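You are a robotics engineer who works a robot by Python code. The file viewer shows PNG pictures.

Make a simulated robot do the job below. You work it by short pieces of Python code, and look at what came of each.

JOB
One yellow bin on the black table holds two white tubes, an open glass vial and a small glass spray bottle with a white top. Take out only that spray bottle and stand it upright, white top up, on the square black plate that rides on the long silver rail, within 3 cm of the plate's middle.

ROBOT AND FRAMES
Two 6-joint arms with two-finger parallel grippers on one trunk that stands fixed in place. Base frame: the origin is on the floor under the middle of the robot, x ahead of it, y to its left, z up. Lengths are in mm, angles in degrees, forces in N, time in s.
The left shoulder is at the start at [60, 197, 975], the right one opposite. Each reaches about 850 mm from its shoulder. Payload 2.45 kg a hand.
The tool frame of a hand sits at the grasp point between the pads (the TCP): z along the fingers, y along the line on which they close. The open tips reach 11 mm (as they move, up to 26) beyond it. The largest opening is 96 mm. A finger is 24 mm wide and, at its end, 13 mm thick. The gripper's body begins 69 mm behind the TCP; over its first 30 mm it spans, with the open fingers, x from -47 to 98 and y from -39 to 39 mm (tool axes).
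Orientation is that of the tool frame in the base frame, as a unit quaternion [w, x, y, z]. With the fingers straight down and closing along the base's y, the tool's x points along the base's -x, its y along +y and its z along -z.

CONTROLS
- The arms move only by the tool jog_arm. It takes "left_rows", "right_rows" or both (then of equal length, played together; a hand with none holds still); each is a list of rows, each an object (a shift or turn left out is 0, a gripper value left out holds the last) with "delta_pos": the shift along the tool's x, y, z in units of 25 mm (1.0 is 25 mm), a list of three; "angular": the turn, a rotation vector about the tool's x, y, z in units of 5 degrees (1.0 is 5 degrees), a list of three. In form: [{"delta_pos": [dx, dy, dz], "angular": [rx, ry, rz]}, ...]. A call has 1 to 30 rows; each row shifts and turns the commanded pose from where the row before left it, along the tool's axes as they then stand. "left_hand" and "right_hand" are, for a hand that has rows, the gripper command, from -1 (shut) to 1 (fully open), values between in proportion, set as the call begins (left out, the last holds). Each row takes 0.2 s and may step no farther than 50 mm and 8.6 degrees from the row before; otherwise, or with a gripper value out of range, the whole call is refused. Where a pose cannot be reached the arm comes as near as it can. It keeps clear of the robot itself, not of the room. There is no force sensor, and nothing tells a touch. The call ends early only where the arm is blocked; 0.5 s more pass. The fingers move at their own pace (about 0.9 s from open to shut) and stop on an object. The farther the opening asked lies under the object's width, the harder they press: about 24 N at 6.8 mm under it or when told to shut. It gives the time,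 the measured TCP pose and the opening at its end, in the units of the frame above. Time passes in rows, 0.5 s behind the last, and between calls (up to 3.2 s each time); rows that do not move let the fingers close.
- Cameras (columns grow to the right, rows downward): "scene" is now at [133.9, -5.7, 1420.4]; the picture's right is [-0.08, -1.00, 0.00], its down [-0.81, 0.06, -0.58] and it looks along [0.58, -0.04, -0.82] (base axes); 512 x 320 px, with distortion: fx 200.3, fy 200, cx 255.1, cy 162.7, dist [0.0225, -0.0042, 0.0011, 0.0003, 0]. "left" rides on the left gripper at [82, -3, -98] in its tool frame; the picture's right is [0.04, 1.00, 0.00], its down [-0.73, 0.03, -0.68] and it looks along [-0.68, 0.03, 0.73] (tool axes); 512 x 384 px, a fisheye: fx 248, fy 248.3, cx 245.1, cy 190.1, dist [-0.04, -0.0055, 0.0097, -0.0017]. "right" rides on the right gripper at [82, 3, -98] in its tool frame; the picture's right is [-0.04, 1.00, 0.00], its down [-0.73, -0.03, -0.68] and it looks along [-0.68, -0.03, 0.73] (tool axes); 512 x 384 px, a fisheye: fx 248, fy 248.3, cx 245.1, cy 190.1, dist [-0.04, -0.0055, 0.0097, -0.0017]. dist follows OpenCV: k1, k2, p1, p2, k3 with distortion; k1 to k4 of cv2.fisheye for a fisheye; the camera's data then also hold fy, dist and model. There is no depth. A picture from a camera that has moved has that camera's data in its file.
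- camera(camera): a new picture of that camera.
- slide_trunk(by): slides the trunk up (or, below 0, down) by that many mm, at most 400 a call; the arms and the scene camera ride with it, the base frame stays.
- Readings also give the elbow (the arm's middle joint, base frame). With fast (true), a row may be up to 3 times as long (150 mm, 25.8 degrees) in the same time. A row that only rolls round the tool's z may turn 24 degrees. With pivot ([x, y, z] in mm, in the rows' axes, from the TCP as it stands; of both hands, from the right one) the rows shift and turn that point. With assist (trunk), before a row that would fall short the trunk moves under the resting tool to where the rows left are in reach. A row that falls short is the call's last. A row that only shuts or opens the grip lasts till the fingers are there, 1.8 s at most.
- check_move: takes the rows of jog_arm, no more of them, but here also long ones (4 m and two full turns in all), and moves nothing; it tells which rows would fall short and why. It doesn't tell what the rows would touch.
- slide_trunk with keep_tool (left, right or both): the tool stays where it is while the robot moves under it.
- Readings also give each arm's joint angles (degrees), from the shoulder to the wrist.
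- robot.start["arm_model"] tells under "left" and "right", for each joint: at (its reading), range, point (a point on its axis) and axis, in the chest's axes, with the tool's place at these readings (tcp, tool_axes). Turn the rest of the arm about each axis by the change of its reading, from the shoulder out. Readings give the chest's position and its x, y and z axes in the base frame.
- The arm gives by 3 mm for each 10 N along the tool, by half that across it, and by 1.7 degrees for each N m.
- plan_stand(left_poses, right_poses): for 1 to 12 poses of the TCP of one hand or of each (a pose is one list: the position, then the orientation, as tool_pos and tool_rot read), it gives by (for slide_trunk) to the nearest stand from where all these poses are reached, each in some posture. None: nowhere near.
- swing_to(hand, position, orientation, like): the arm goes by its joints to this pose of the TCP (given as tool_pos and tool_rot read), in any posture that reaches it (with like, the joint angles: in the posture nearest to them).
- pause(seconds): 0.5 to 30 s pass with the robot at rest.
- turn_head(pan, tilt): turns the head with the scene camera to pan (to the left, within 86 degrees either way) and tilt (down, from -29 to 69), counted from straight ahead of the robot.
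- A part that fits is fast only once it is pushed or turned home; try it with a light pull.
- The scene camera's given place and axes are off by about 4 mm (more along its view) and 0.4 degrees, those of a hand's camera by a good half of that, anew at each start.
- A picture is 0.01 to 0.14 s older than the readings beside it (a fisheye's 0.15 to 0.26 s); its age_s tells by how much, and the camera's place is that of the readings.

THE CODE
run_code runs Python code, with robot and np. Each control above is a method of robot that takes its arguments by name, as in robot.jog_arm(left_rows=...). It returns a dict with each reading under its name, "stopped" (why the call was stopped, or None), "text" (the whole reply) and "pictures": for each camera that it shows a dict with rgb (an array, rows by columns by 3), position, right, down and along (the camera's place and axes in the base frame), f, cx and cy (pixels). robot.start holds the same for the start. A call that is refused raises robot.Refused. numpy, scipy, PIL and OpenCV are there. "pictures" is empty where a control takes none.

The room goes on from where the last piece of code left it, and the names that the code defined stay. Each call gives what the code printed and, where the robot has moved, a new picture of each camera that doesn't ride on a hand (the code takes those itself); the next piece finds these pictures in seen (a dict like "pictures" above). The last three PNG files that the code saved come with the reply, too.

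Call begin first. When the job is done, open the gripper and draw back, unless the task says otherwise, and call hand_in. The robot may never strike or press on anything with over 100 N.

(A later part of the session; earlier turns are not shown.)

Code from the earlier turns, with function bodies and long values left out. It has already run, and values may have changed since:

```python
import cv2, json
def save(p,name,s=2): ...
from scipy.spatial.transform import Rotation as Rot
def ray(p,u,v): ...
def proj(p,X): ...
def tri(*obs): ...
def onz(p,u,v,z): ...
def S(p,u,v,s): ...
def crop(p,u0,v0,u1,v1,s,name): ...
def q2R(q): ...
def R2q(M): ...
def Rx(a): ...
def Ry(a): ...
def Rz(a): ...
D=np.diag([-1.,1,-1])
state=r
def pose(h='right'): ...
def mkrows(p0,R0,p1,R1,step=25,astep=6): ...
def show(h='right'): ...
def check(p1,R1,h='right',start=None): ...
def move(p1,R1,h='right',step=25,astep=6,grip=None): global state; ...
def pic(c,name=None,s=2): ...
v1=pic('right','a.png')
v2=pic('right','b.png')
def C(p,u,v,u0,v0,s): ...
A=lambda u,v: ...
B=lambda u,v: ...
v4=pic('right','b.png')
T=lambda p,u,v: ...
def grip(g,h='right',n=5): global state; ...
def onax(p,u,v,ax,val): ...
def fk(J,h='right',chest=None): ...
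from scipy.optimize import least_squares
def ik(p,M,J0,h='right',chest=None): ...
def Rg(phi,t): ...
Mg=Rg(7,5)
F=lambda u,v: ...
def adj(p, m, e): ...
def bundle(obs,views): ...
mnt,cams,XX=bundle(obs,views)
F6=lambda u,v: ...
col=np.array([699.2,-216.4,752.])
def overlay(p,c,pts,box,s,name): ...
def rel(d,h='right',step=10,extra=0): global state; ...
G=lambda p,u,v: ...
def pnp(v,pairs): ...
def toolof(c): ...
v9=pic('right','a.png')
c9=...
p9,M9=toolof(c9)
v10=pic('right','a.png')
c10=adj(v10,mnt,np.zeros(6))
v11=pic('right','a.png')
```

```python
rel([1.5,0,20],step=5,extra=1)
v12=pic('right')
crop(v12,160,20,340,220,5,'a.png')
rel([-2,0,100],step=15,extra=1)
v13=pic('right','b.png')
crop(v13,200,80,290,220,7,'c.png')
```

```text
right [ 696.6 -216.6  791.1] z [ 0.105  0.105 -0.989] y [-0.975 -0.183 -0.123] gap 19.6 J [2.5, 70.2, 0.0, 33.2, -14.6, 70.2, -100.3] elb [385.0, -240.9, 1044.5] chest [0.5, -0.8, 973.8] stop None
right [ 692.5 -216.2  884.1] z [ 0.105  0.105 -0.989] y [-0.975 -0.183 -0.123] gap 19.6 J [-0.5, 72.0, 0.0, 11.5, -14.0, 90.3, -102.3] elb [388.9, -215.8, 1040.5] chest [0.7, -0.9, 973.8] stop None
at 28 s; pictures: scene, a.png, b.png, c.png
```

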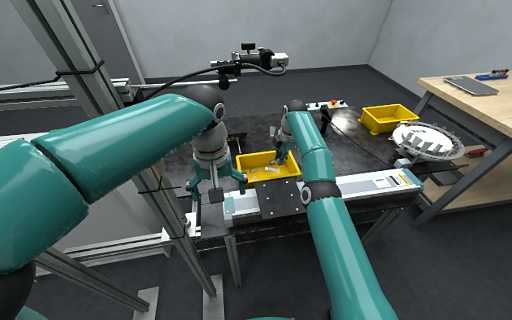

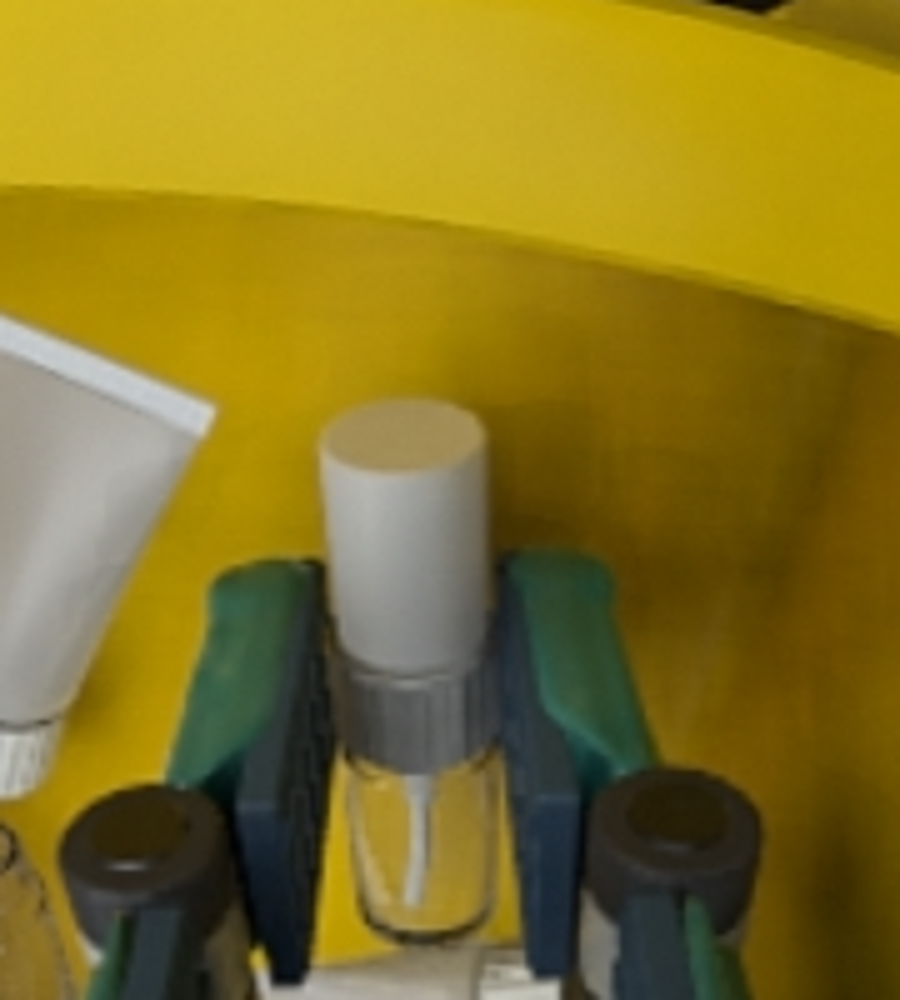

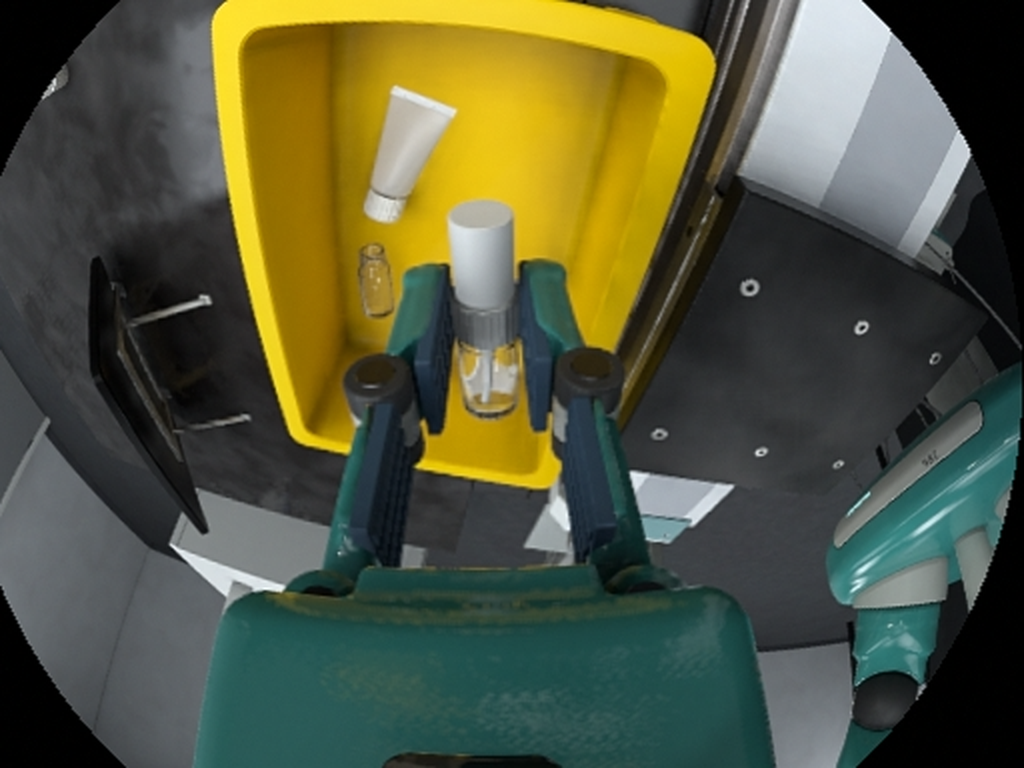

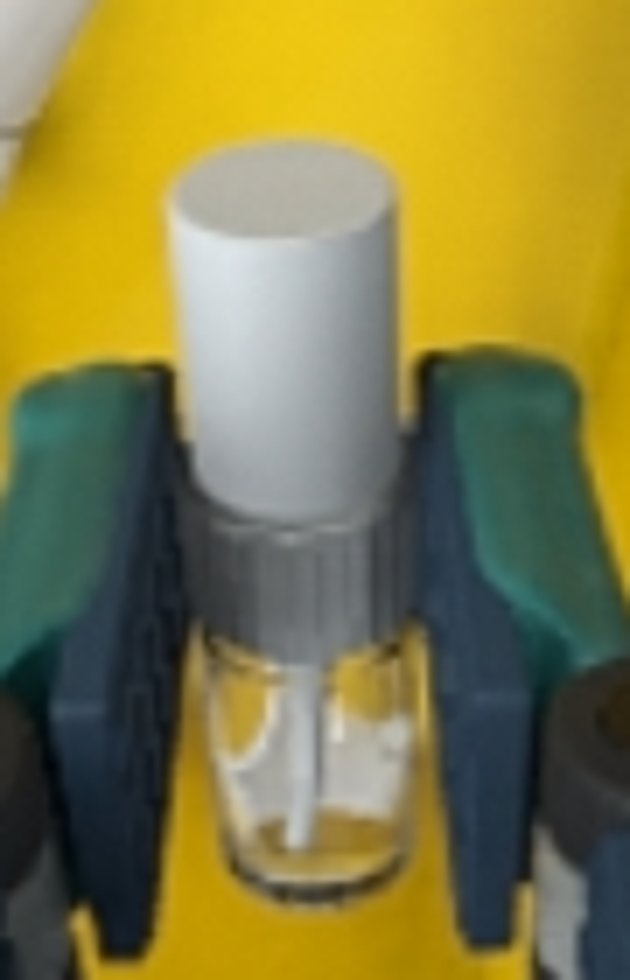

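```python
move([620,-230,925],Mg,step=20)
a_t=M9.T@((XX['top']-np.array([691.6,-176,752.5]))); print(a_t/np.linalg.norm(a_t))
a_t=np.array([np.cos(np.radians(5)),0,-np.sin(np.radians(5))])
def Rp(psi,t=5):
    B0=np.array([[0,0,1.],[0,-1,0],[1,0,0]])  # tool x up, z ahead
    return Rz(psi)@Ry(t)@B0
print(Rp(0)@a_t, np.linalg.det(Rp(0)))
pc=np.array([545.8,-182,833.])
b_t=np.array([0,0,21.])-41*a_t
for psi in [0,15,30,45,60,75,90]:
    M=Rp(psi);p=pc-M@b_t
    sols=set()
    for J0 in ([10,40,0,90,-20,50,-90],[30,40,0,100,-90,80,0],[30,40,0,100,90,-80,0],[30,20,0,100,0,-50,0],[60,40,0,100,60,60,-90],[60,40,0,100,-60,-60,90]):
        J,e=ik(p,M,J0)
        if e<1: sols.add(tuple(J.round(0))+tuple(fk(J)[2][3].round(0)))
    print(psi,p.round(0))
    for s in sols: print('    ',[int(x) for x in s])
```

```text
right [ 618.1 -229.6  925.3] z [ 0.108  0.113 -0.988] y [-0.974 -0.189 -0.128] gap 19.6 J [-0.5, 41.9, 0.0, 64.1, -14.6, 68.2, -97.2] elb [310.4, -273.6, 1188.0] chest [0.5, -0.8, 973.6] stop None
[ 0.99799305  0.01458451 -0.06162107]
[1.90334195e-18 0.00000000e+00 1.00000000e+00] 1.0000000000000004
0 [ 525. -182.  876.]
     [3, 46, 0, 145, -1, -97, 160, 326, -281, 1164]
15 [ 526. -187.  876.]
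     [16, 41, 0, 143, 152, 84, -22, 299, -339, 1166]
     [16, 41, 0, 143, -28, -84, 158, 299, -339, 1166]
30 [ 528. -192.  876.]
     [24, 38, 0, 135, 127, 71, -12, 275, -372, 1167]
     [24, 38, 0, 135, -53, -71, 168, 275, -372, 1167]
45 [ 531. -197.  876.]
     [29, 39, 0, 123, 102, 66, 4, 268, -387, 1160]
60 [ 535. -200.  876.]
     [30, 42, 0, 109, 81, 69, 20, 278, -392, 1143]
     [30, 42, 0, 109, -99, -69, -160, 279, -392, 1142]
75 [ 540. -202.  876.]
     [29, 48, 0, 92, -115, -79, -146, 300, -389, 1115]
     [29, 48, 0, 92, 65, 79, 34, 300, -389, 1115]
90 [ 546. -203.  876.]
     [26, 56, 0, 73, -126, -92, -136, 328, -375, 1076]
     [26, 56, 0, 73, 54, 92, 44, 328, -375, 1076]
at 30 s; pictures: scene
```

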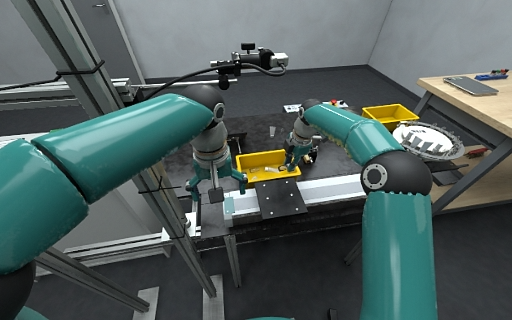

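```python
W=[([550,-270,935],Rz(0)@D),([546,-270,935],Rz(-90)@D),([546,-250,945],Rp(90,45)),([546,-225,945],Rp(90,5)),([546,-207,876],Rp(90,5))]
p0,R0=pose(); rows=[]; J=state['right_joint angles']
for p1,R1 in W:
    rw=mkrows(p0,R0,p1,R1,100,20); rows+=rw
    for s in (0.5,1):
        Mi=R0@Rot.from_rotvec(Rot.from_matrix(R0.T@R1).as_rotvec()*s).as_matrix(); pi=p0+(np.array(p1)-p0)*s
        J,e=ik(pi,Mi,J); pts=fk(J)[2]; print(J,e,'elbow',pts[3].round(0),'wrist',pts[5].round(0))
    p0,R0=np.array(p1,float),R1
print(len(rows),robot.check_move(right_rows=rows)['text'])
print('rail top edge',tri(T(v4,472,50),T(v1,735,100)), onz(*T(v4,472,50),815),onz(*T(v1,735,100),815))
print('teal cap corner',tri(T(v4,535,495),T(v2,832,490)),tri(T(v4,636,502),T(v2,832,490)),tri(T(v4,631,529),T(v2,806,530)))
```

```text
[ -0.6  36.2   0.   73.9 -20.   66.6 -43.4] 0.0 elbow [ 286. -281. 1210.] wrist [ 566. -256. 1151.]
[  0.7  32.7   0.   78.  -21.3  70.4   6.8] 0.0 elbow [ 271. -290. 1221.] wrist [ 550. -270. 1156.]
[  0.7  32.4   0.   78.6 -21.4  70.2  51.9] 0.0 elbow [ 269. -291. 1222.] wrist [ 548. -270. 1156.]
[  0.7  32.    0.   79.3 -21.4  69.9  97. ] 0.0 elbow [ 267. -291. 1223.] wrist [ 546. -270. 1156.]
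[ 9.3 32.6  0.  75.2  2.5 72.6 79.9] 0.0 elbow [ 267. -320. 1211.] wrist [ 546. -345. 1145.]
[17.5 36.6  0.  72.1 24.1 80.2 66.5] 0.0 elbow [ 277. -347. 1184.] wrist [ 546. -407. 1101.]
[22.8 42.3  0.  71.3 40.7 88.1 57.7] 0.0 elbow [ 292. -366. 1152.] wrist [ 546. -439. 1039.]
[26.  49.5  0.  71.4 55.2 97.  51. ] 0.0 elbow [ 309. -378. 1112.] wrist [ 546. -446.  964.]
[26.3 52.8  0.  72.3 54.6 94.9 47.4] 0.0 elbow [ 318. -378. 1095.] wrist [ 546. -437.  930.]
[26.6 56.6  0.  72.2 54.2 92.9 44.2] 0.0 elbow [ 327. -377. 1075.] wrist [ 546. -428.  895.]
18 every row is in reach
rail top edge (array([ 619.5, -280.9,  805.4]), [2.5, 2.5]) [ 617.2 -284.   815. ] [ 621.1 -279.7  815. ]
teal cap corner (array([ 587.8, -113.1,  885.7]), [6.9, 6.9]) (array([523.7, -14.1, 810. ]), [1.7, 1.7]) (array([518.7,  30.4, 806.6]), [0.8, 0.8])
at 30 s; pictures: scene
```

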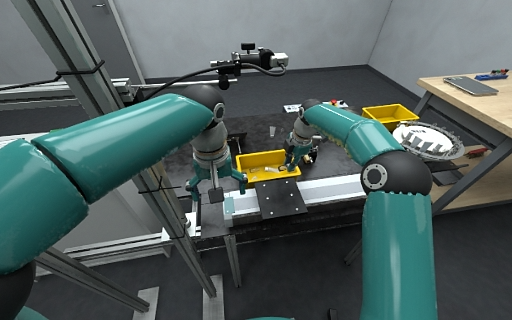

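```python
for p1,R1 in W[:4]:
    move(p1,R1,step=20,astep=6)
    if state['stopped']: break
v14=pic('right','a.png')
crop(v14,200,80,290,220,7,'b.png')
l1=pic('left','c.png')
```

```text
right [ 551.9 -270.2  934.2] z [-0.004  0.004 -1.   ] y [0.    1.    0.004] gap 19.6 J [0.7, 33.0, 0.0, 77.0, -21.1, 71.3, 6.4] elb [271.8, -287.5, 1217.8] chest [0.5, -0.8, 973.6] stop None
right [ 545.3 -270.5  934.7] z [ 0.001 -0.001 -1.   ] y [1.    0.    0.001] gap 19.6 J [0.6, 31.7, 0.0, 79.2, -21.5, 70.2, 97.0] elb [267.8, -295.8, 1224.7] chest [0.3, -0.8, 973.6] stop None
right [ 546.  -250.3  946.4] z [ 0.003  0.708 -0.706] y [ 1.    -0.001  0.003] gap 19.6 J [17.4, 36.2, 0.0, 72.0, 24.2, 80.3, 66.6] elb [275.7, -347.0, 1187.7] chest [0.3, -0.8, 973.6] stop None
right [ 547.6 -225.   944.2] z [ 0.002  0.995 -0.096] y [ 1.    -0.002  0.   ] gap 19.6 J [25.8, 49.2, 0.0, 71.3, 55.0, 96.8, 51.4] elb [309.6, -372.9, 1113.7] chest [0.2, -0.8, 973.6] stop None
at 41 s; pictures: scene, a.png, b.png, c.png
```

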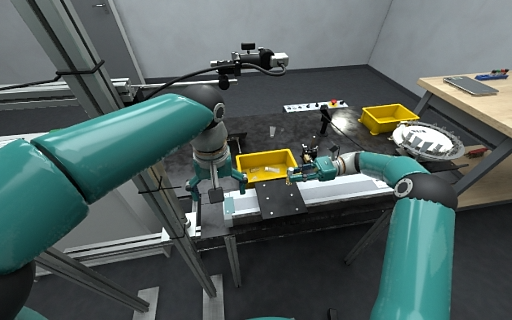

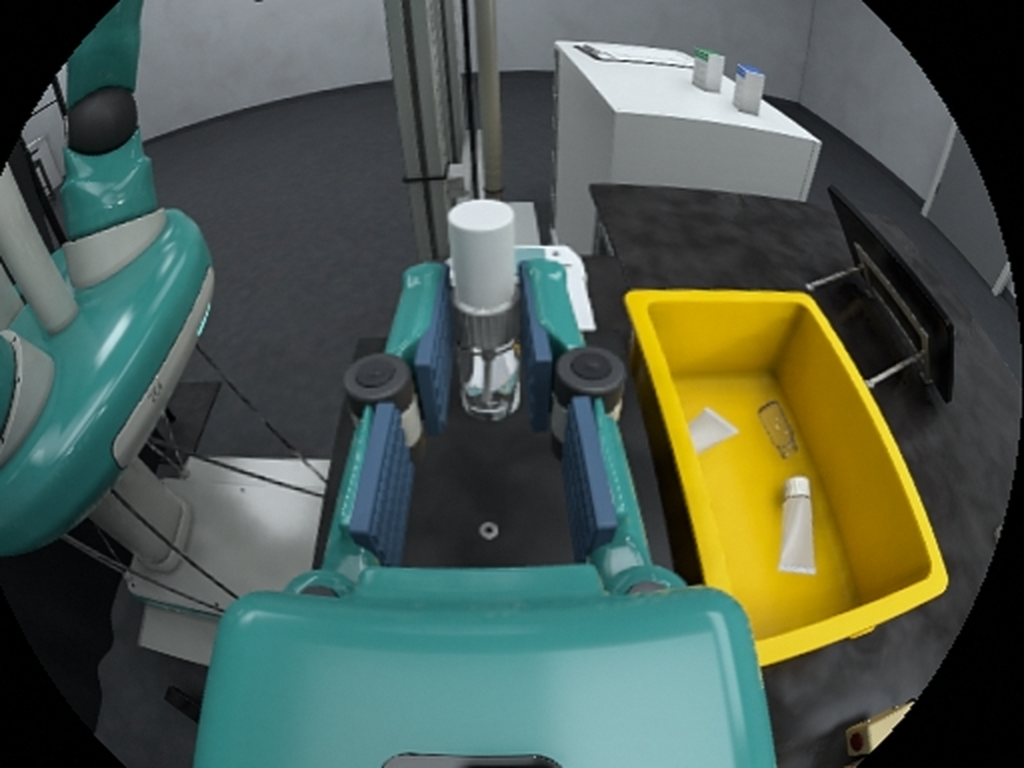

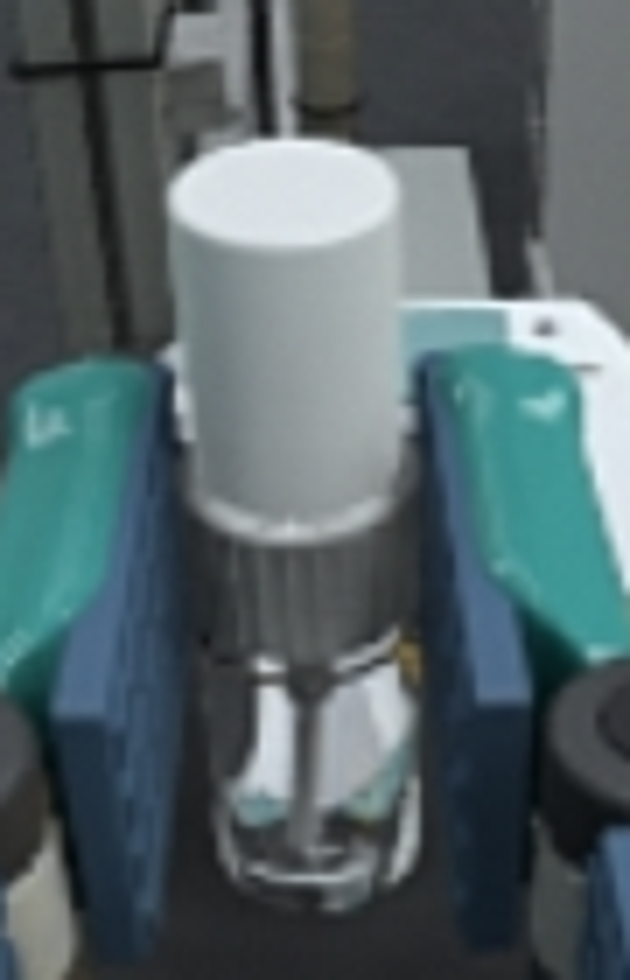

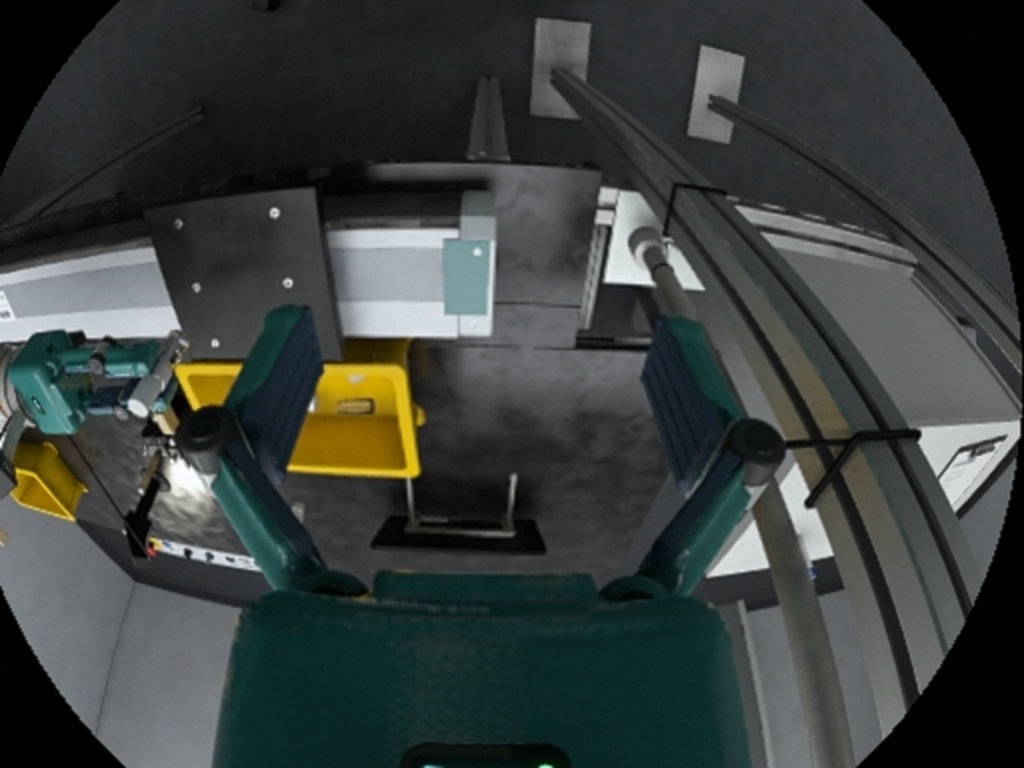

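```python
Lp0,LR0=pose('left')
ML=Ry(-15)@D
check([425,-160,915],ML,'left')
move([420,-40,960],Ry(-8)@D,'left',step=20)
move([425,-160,915],ML,'left',step=20)
move([546,-207,897],Rp(90,5),step=12)
l2=pic('left','a.png'); v15=pic('right','b.png')
u,v=proj(l2,[546,-186,875])[0]; print(u,v)
bx=(int(u)-90,int(v)-60,int(u)+60,int(v)+70); crop(l2,*bx,7,'c.png'); print(bx)
```

```text
left hand would fall short: row 4, 5, 6 (row 4: the arm would meet the robot's body; short by 6.0 mm and 0.0 degrees; no clear posture reaches the last pose from here; it does with the tool turned by [-29.0, 0.0, -8.0] degrees about the base axes; with assist the robot looks for a place from which the rows are in reach)
left [418.5 -40.8 959.5] z [ 0.14  0.   -0.99] y [-0.002  1.    -0.   ] gap 96.2 J [-42.0, 30.5, 0.0, 100.0, -23.8, 59.1, 54.7] elb [207.2, 164.2, 1274.5] chest [0.3, -0.7, 973.6] stop None
left [422.  -91.9 942.7] z [ 0.195  0.004 -0.981] y [-0.002  1.     0.004] gap 96.2 J [-46.5, 37.2, 0.0, 96.1, -26.6, 56.7, 61.4] elb [218.1, 127.2, 1263.6] chest [0.3, -0.8, 973.6] stop None
right [ 546.4 -207.1  894.9] z [ 0.001  0.996 -0.087] y [ 1.    -0.001 -0.001] gap 19.6 J [26.0, 53.6, 0.0, 73.9, 54.6, 93.3, 45.6] elb [319.5, -377.0, 1092.6] chest [0.4, -0.9, 973.6] stop None
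156.4288367834397 199.06032580020832
(66, 139, 216, 269)
at 46 s; pictures: scene, a.png, b.png, c.png
```

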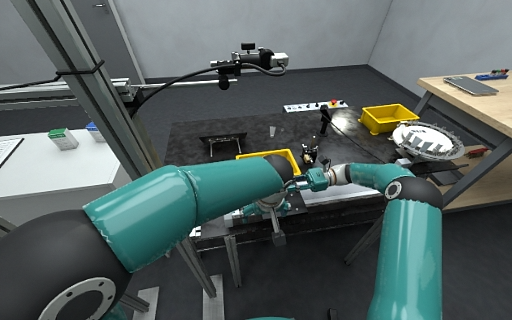

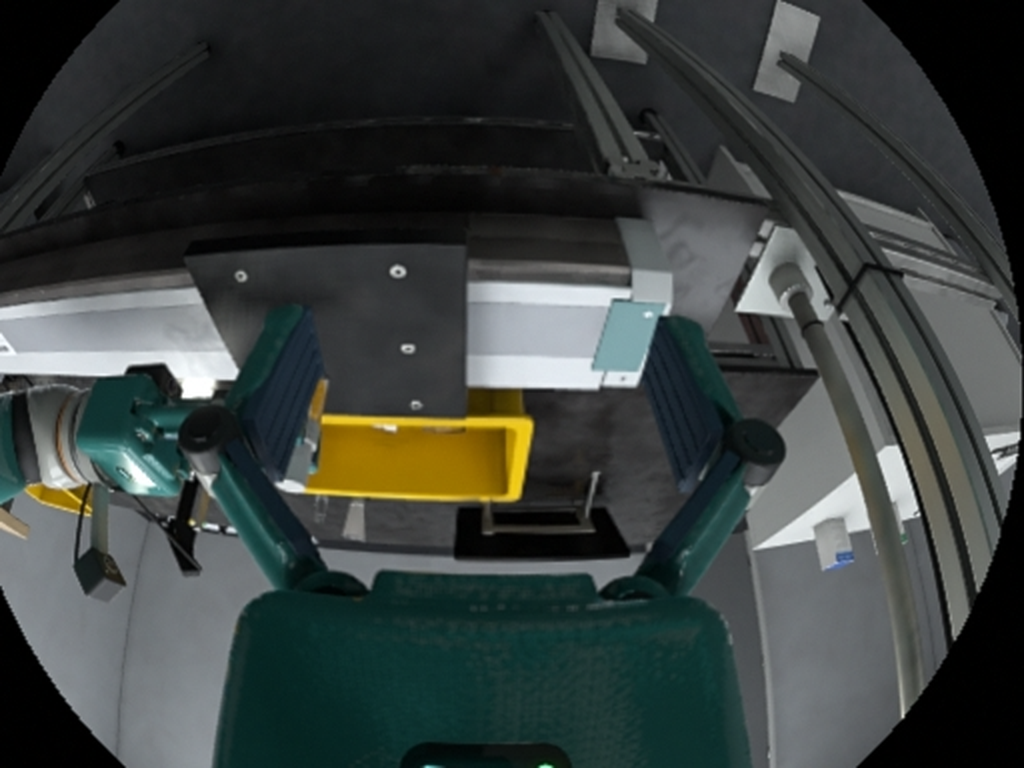

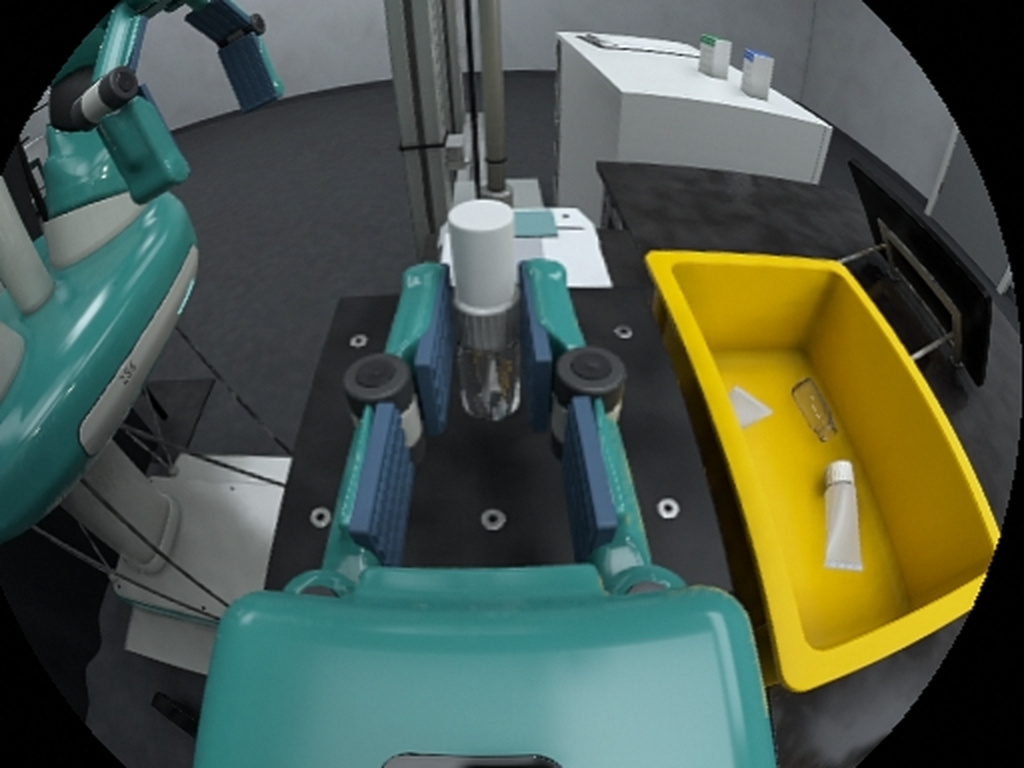

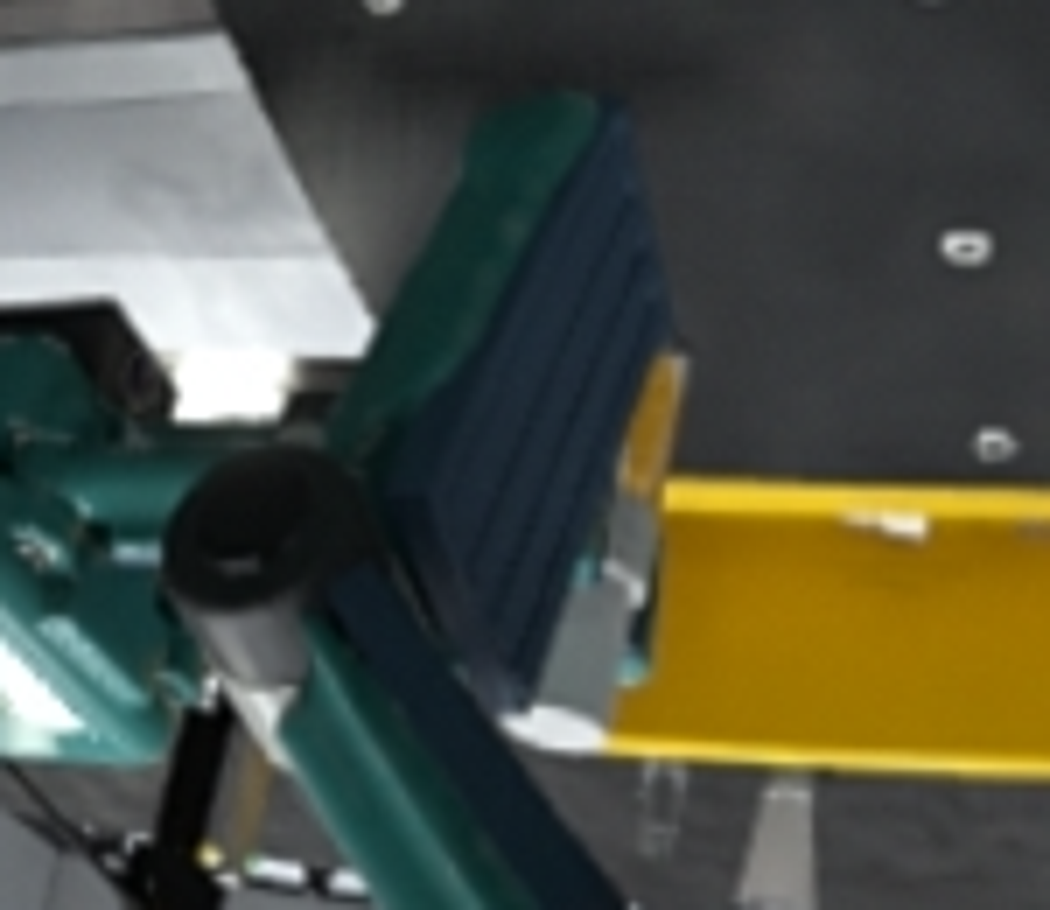

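```python
ML=Rz(-32)@Ry(-12)@D; pl=[432,-80,935]
p0,R0=pose('left'); t=robot.check_move(left_rows=mkrows(p0,R0,pl,ML,20,6))['text']; print(t)
if 'every row' in t:
    move(pl,ML,'left',step=20)
    l2=pic('left','a.png')
    u,v=proj(l2,[546,-186,875])[0]; print(u,v)
    bx=(int(u)-80,int(v)-60,int(u)+60,int(v)+70); crop(l2,*bx,7,'c.png'); print(bx)
```

```text
every row is in reach
left [430.8 -80.3 934.2] z [ 0.174 -0.113 -0.978] y [ 0.537  0.844 -0.002] gap 96.2 J [-41.9, 34.2, 0.0, 100.4, -22.5, 49.0, 23.1] elb [219.5, 149.8, 1265.8] chest [0.4, -0.9, 973.6] stop None
215.26935245257522 218.9092063269497
(135, 158, 275, 288)
at 48 s; pictures: scene, a.png, c.png
```

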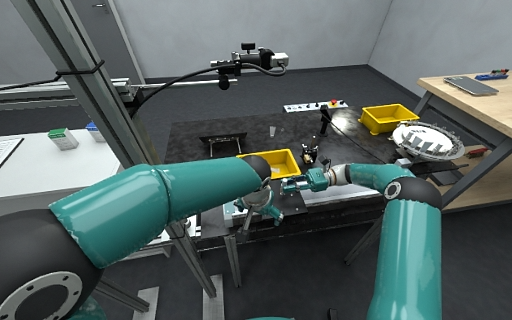

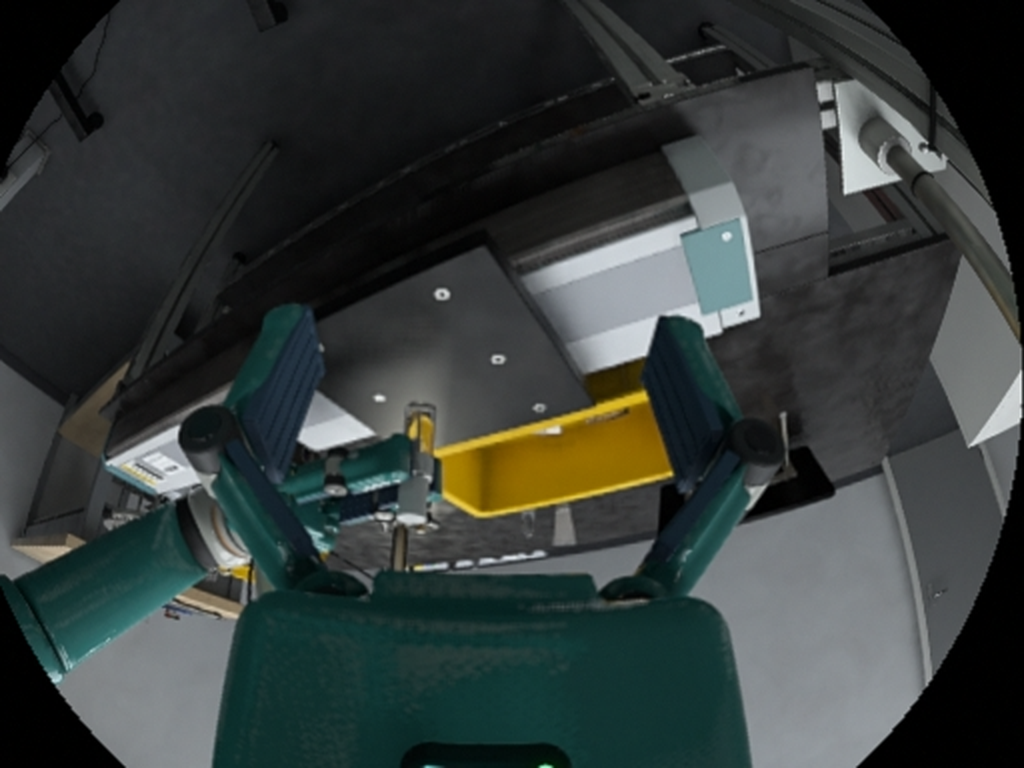

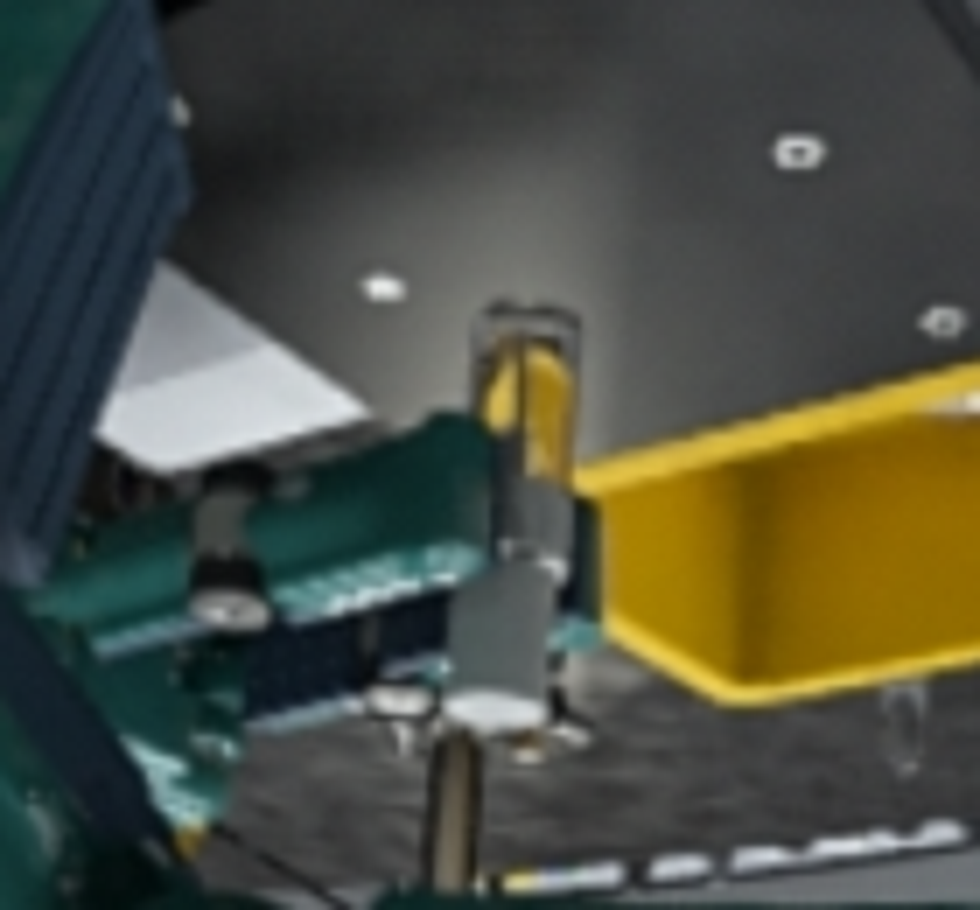

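```python
def pnp2(v,pairs,m,sp=2,sa=.2):
    def f(e):
        c=adj(v,m,e)
        return np.concatenate([e[:3]/sp,e[3:]/sa]+[(proj(c,X)[0]-[o[1],o[2]])/.4 for X,o in pairs])
    s=least_squares(f,np.zeros(6)); print('e',s.x.round(2),'rms',np.sqrt(np.mean(s.fun**2)).round(2)); return adj(v,m,s.x)
H=lambda p,u,v:C(p,u,v,135,158,7)
cl=pnp2(l2,[(XX['s_ml'],H(l2,799,152)),(XX['s_mr'],H(l2,383,288)),(XX['s_fl'],H(l2,943,322)),(XX['s_nl'],T(l2,442,294))],np.zeros(6),3,.35)
cr=pnp2(v15,[(XX['s_nl'],T(v15,358,341)),(XX['s_fl'],T(v15,624,331)),(XX['s_nr'],T(v15,320,517)),(XX['s_mr'],T(v15,493,519)),(XX['s_fr'],T(v15,668,508))],mnt)
K=lambda p,u,v:C(p,u,v,200,80,7)
top=tri(H(cl,497,710),K(cr,284,194)); bot=tri(H(cl,527,326),K(cr,318,838))
print(top,bot); d=top[0]-bot[0]; print(np.linalg.norm(d),np.degrees(np.arctan2(d[:2],d[2])))
print('tool',toolof(cr)[0])
# plate top corners
print('plate near left',tri(T(cl,483,246),T(cr,339,297)))
for z in (830,832,834):
    print(z,'near left',onz(*T(cl,483,246),z),onz(*T(cr,339,297),z),'far right',onz(*T(cams[3],444,118),z),onz(*T(cams[2],806,287),z),'near right',onz(*T(cams[3],864,167),z))
```

```text
e [-0.83 -0.81  0.03  0.13 -0.13  1.  ] rms 1.15
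e [ 2.11 -2.14 -1.47 -0.05 -0.04 -0.29] rms 0.73
(array([ 546.7, -191. ,  925. ]), [0.5, 0.5]) (array([ 546.1, -191. ,  853.8]), [0.4, 0.4])
71.20252804500699 [0.48281817 0.        ]
tool [ 547.79330524 -211.18901123  895.55225469]
plate near left (array([ 467.5, -102.4,  834.8]), [0.4, 0.4])
830 near left [ 471.3 -104.2  830. ] [464.5 -96.4 830. ] far right [ 625.2 -260.2  830. ] [ 625.2 -261.8  830. ] near right [ 464.9 -260.7  830. ]
832 near left [ 469.9 -103.4  832. ] [465.6 -99.  832. ] far right [ 624.7 -260.6  832. ] [ 625.8 -262.8  832. ] near right [ 466.3 -261.1  832. ]
834 near left [ 468.5 -102.5  834. ] [ 466.7 -101.7  834. ] far right [ 624.2 -261.1  834. ] [ 626.5 -263.7  834. ] near right [ 467.6 -261.5  834. ]
at 48 s; pictures: none, as the robot has not moved
```

```python
rel([0,4,-16],step=4,extra=1)
l3=pic('left'); v16=pic('right','a.png')
crop(l3,175,165,245,265,10,'b.png')
crop(v16,200,80,290,220,7,'c.png')
```

```text
right [ 545.4 -202.1  879.2] z [ 0.     0.997 -0.078] y [1. 0. 0.] gap 19.6 J [26.1, 55.7, 0.0, 73.5, 54.8, 92.7, 44.1] elb [327.6, -375.1, 1078.6] chest [0.3, -0.8, 973.6] stop None
at 49 s; pictures: scene, a.png, b.png, c.png
```

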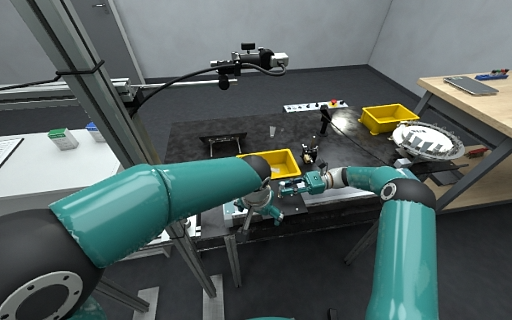

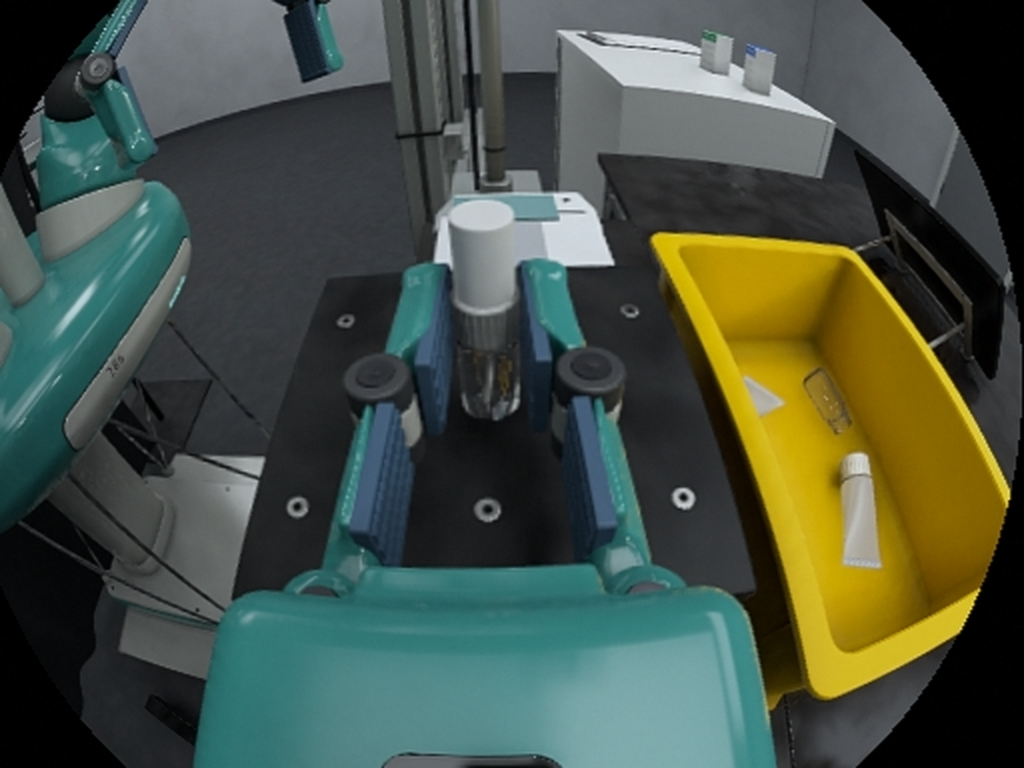

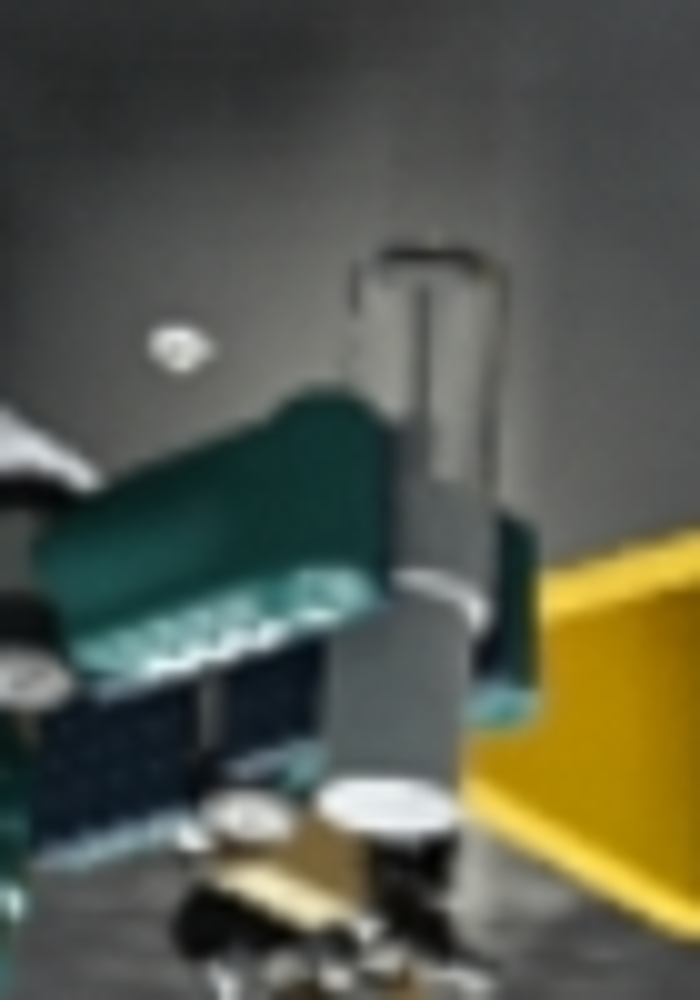

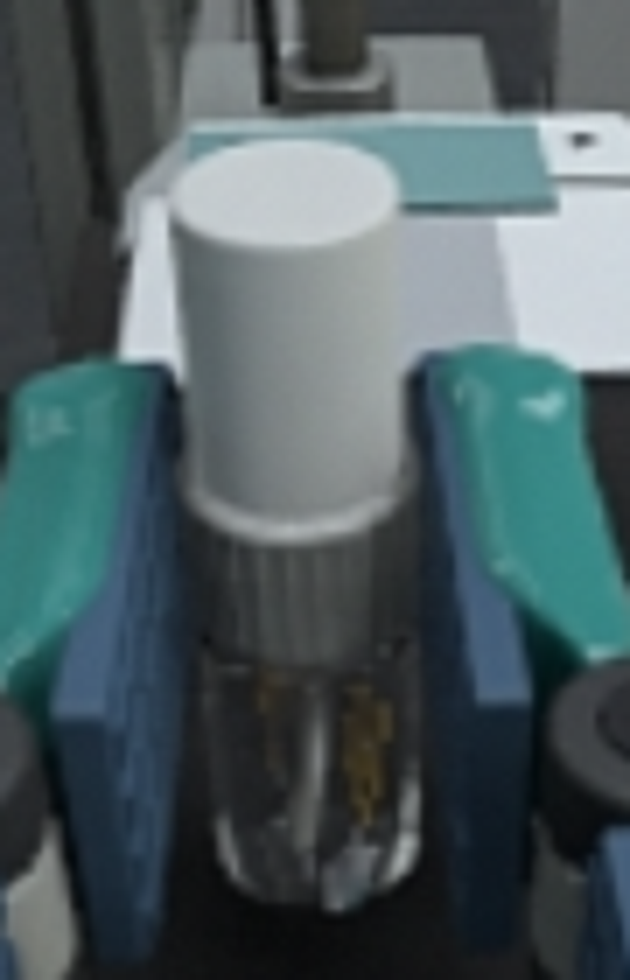

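```python
def gray(p): return cv2.cvtColor(p['rgb'],cv2.COLOR_RGB2GRAY).astype(np.float32)
def track(p0,p1,box):
    u0,v0,u1,v1=box; s=8
    a=cv2.resize(gray(p0)[v0:v1,u0:u1],None,fx=s,fy=s,interpolation=cv2.INTER_CUBIC)
    b=cv2.resize(gray(p1)[v0-8:v1+8,u0-8:u1+8],None,fx=s,fy=s,interpolation=cv2.INTER_CUBIC)
    m=cv2.matchTemplate(b,a,cv2.TM_CCOEFF_NORMED); _,mx,_,loc=cv2.minMaxLoc(m)
    return np.array(loc)/s-8,round(mx,2)
print('px per mm',proj(cl,[546,-187,880])-proj(cl,[546,-187,881]))
prev=0; 
for i in range(5):
    rel([0,0,-1.3],extra=1)
    l=pic('left'); v=pic('right')
    d,mx=track(l3,l,(207,216,223,234)); d2,m2=track(v16,v,(236,247,252,262))
    print(i,'bottle',d,mx,'screw in right cam',d2,m2)
    if i>=1 and abs(d[1]-prev)<0.45: print('stopped moving'); break
    prev=d[1]
crop(l,175,165,245,265,10,'b.png'); crop(v,200,80,290,220,7,'c.png')
```

```text
px per mm [[ 0.06257275 -0.75563649]]
right [ 545.5 -201.   879.4] z [ 0.002  0.997 -0.08 ] y [ 1.    -0.002  0.   ] gap 19.6 J [26.2, 55.7, 0.0, 73.6, 54.8, 92.6, 44.0] elb [325.9, -374.5, 1078.1] chest [0.3, -0.8, 973.6] stop None
0 bottle [0.375 0.   ] 0.98 screw in right cam [0.25 1.  ] 0.99
right [ 546.1 -200.4  876.8] z [-0.001  0.997 -0.079] y [1.    0.001 0.001] gap 19.6 J [26.2, 55.9, 0.0, 73.6, 54.8, 92.5, 43.8] elb [328.0, -376.2, 1081.9] chest [0.3, -0.8, 973.6] stop None
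1 bottle [ 0.75 -1.25] 0.97 screw in right cam [-0.25 -0.25] 0.99
right [ 545.9 -202.7  877.6] z [ 0.     0.997 -0.076] y [1.    0.    0.002] gap 19.6 J [26.2, 56.1, 0.0, 73.2, 54.8, 92.7, 43.9] elb [327.5, -373.8, 1079.2] chest [-0.1, -0.8, 973.7] stop None
2 bottle [ 0.375 -1.625] 0.94 screw in right cam [ 0.25 -0.75] 0.98
stopped moving
at 51 s; pictures: scene, b.png, c.png
```

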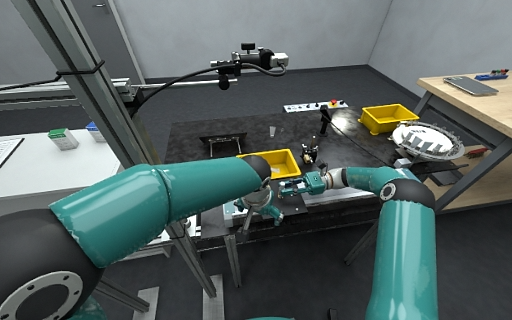

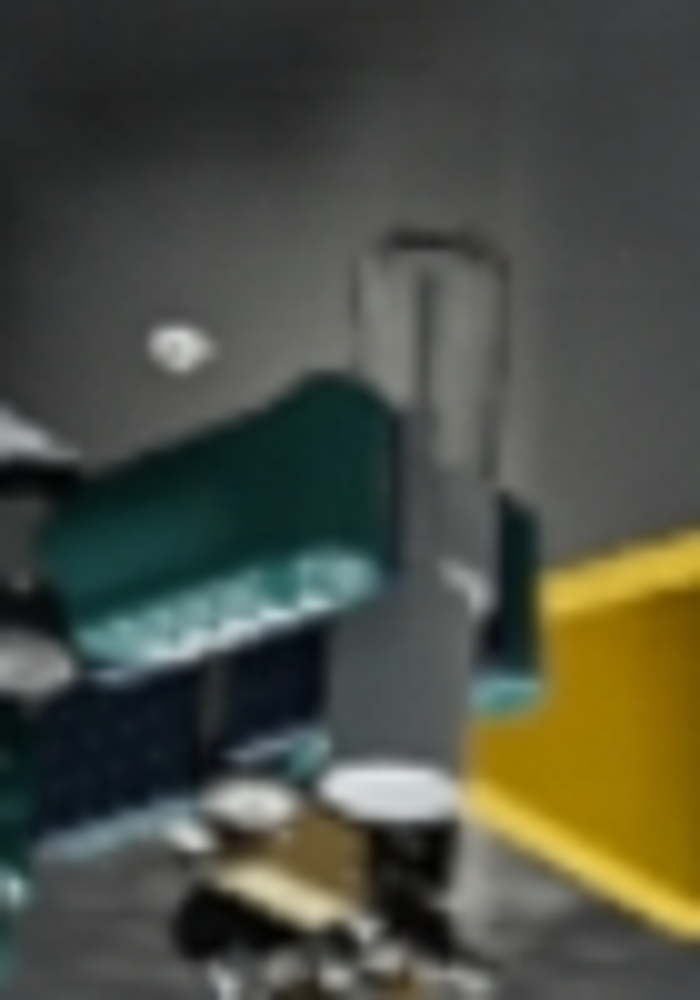

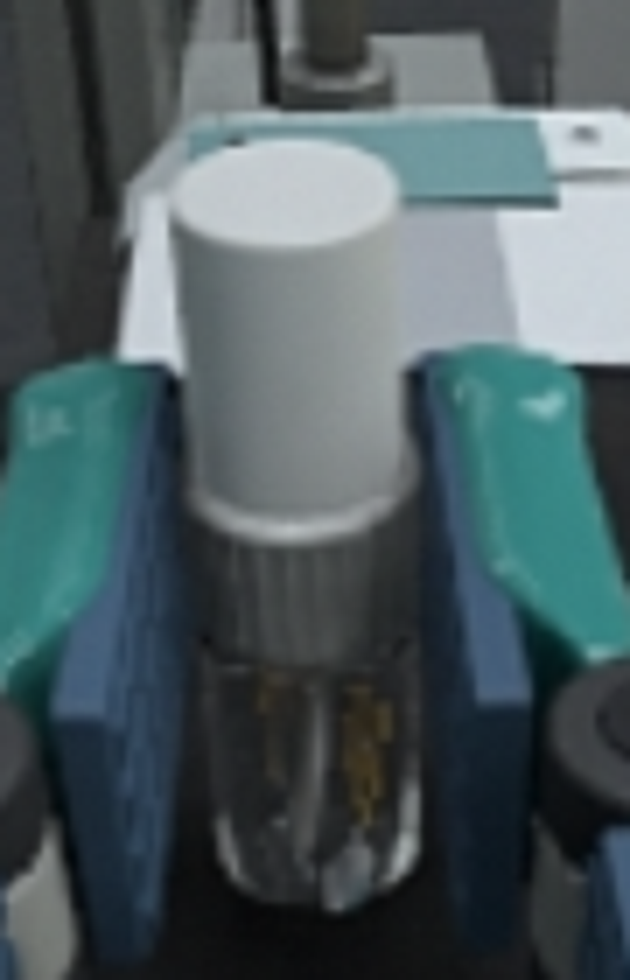

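```python
prev=-1.625
for i in range(3):
    rel([0,0,-1.3],extra=1)
    l=pic('left'); v=pic('right')
    d,mx=track(l3,l,(207,216,223,234)); d2,m2=track(v16,v,(236,247,252,262)); d3,m3=track(l3,l,(208,186,228,196))
    print(i,'bottle',d,mx,'base',d3,m3,'screw in right cam',d2,m2)
    if abs(d[1]-prev)<0.3: print('stopped moving'); break
    prev=d[1]
crop(l,175,165,245,265,10,'b.png'); crop(v,200,80,290,220,7,'c.png')
```

```text
right [ 546.  -202.8  877.5] z [ 0.     0.997 -0.076] y [1.    0.    0.002] gap 19.6 J [26.3, 56.2, 0.0, 73.1, 54.9, 92.9, 43.9] elb [327.5, -373.8, 1079.2] chest [0.0, -0.2, 973.3] stop None
0 bottle [ 0.375 -1.375] 0.95 base [ 0.25 -1.25] 0.88 screw in right cam [ 0.125 -0.75 ] 0.98
stopped moving
at 51 s; pictures: scene, b.png, c.png
```

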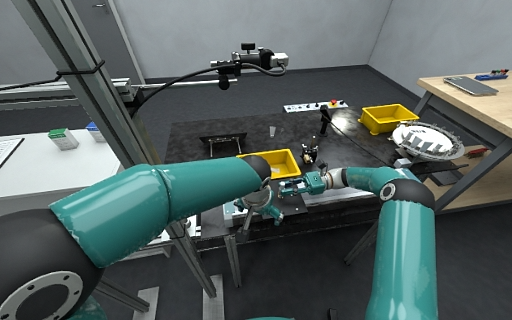

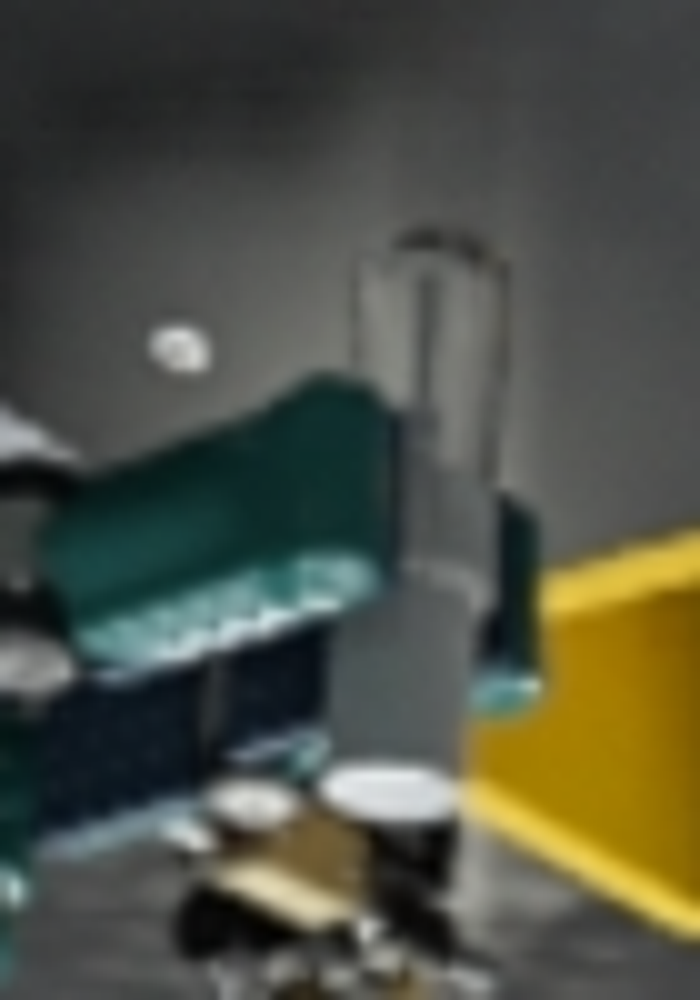

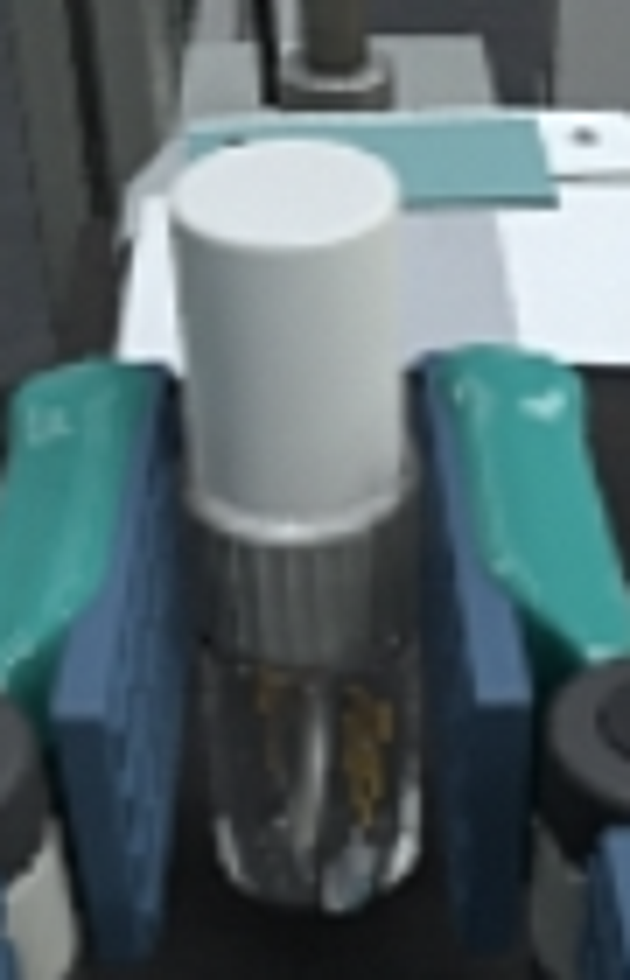

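```python
rel([0,0,1.5],extra=1)
grip(18/48-1,n=3)
grip(25/48-1,n=3)
grip(50/48-1,n=4)
l=pic('left'); v=pic('right','a.png')
crop(l,175,165,245,265,10,'b.png')
```

```text
right [ 546.2 -202.8  877.6] z [-0.001  0.997 -0.079] y [1.    0.001 0.001] gap 19.6 J [26.3, 56.2, 0.0, 73.1, 54.9, 92.8, 44.0] elb [327.5, -373.8, 1079.2] chest [0.3, -0.2, 973.2] stop None
right [ 545.9 -202.1  878.5] z [-0.     0.996 -0.084] y [ 1.    -0.    -0.002] gap 19.6 J [26.2, 56.0, 0.0, 73.2, 54.6, 92.6, 44.2] elb [326.4, -374.7, 1080.1] chest [0.5, -0.3, 973.2] stop None
right [ 546.2 -201.4  877. ] z [-0.002  0.997 -0.082] y [ 1.     0.002 -0.002] gap 25.4 J [26.2, 56.2, 0.0, 73.1, 54.6, 92.6, 44.1] elb [327.6, -375.8, 1077.7] chest [1.6, 0.4, 972.3] stop None
right [ 545.8 -201.3  877.2] z [-0.     0.996 -0.084] y [ 1.    -0.    -0.002] gap 50.3 J [26.2, 56.1, 0.0, 73.3, 54.6, 92.5, 44.1] elb [326.9, -372.2, 1078.4] chest [1.6, 0.4, 972.3] stop None
at 55 s; pictures: scene, a.png, b.png
```

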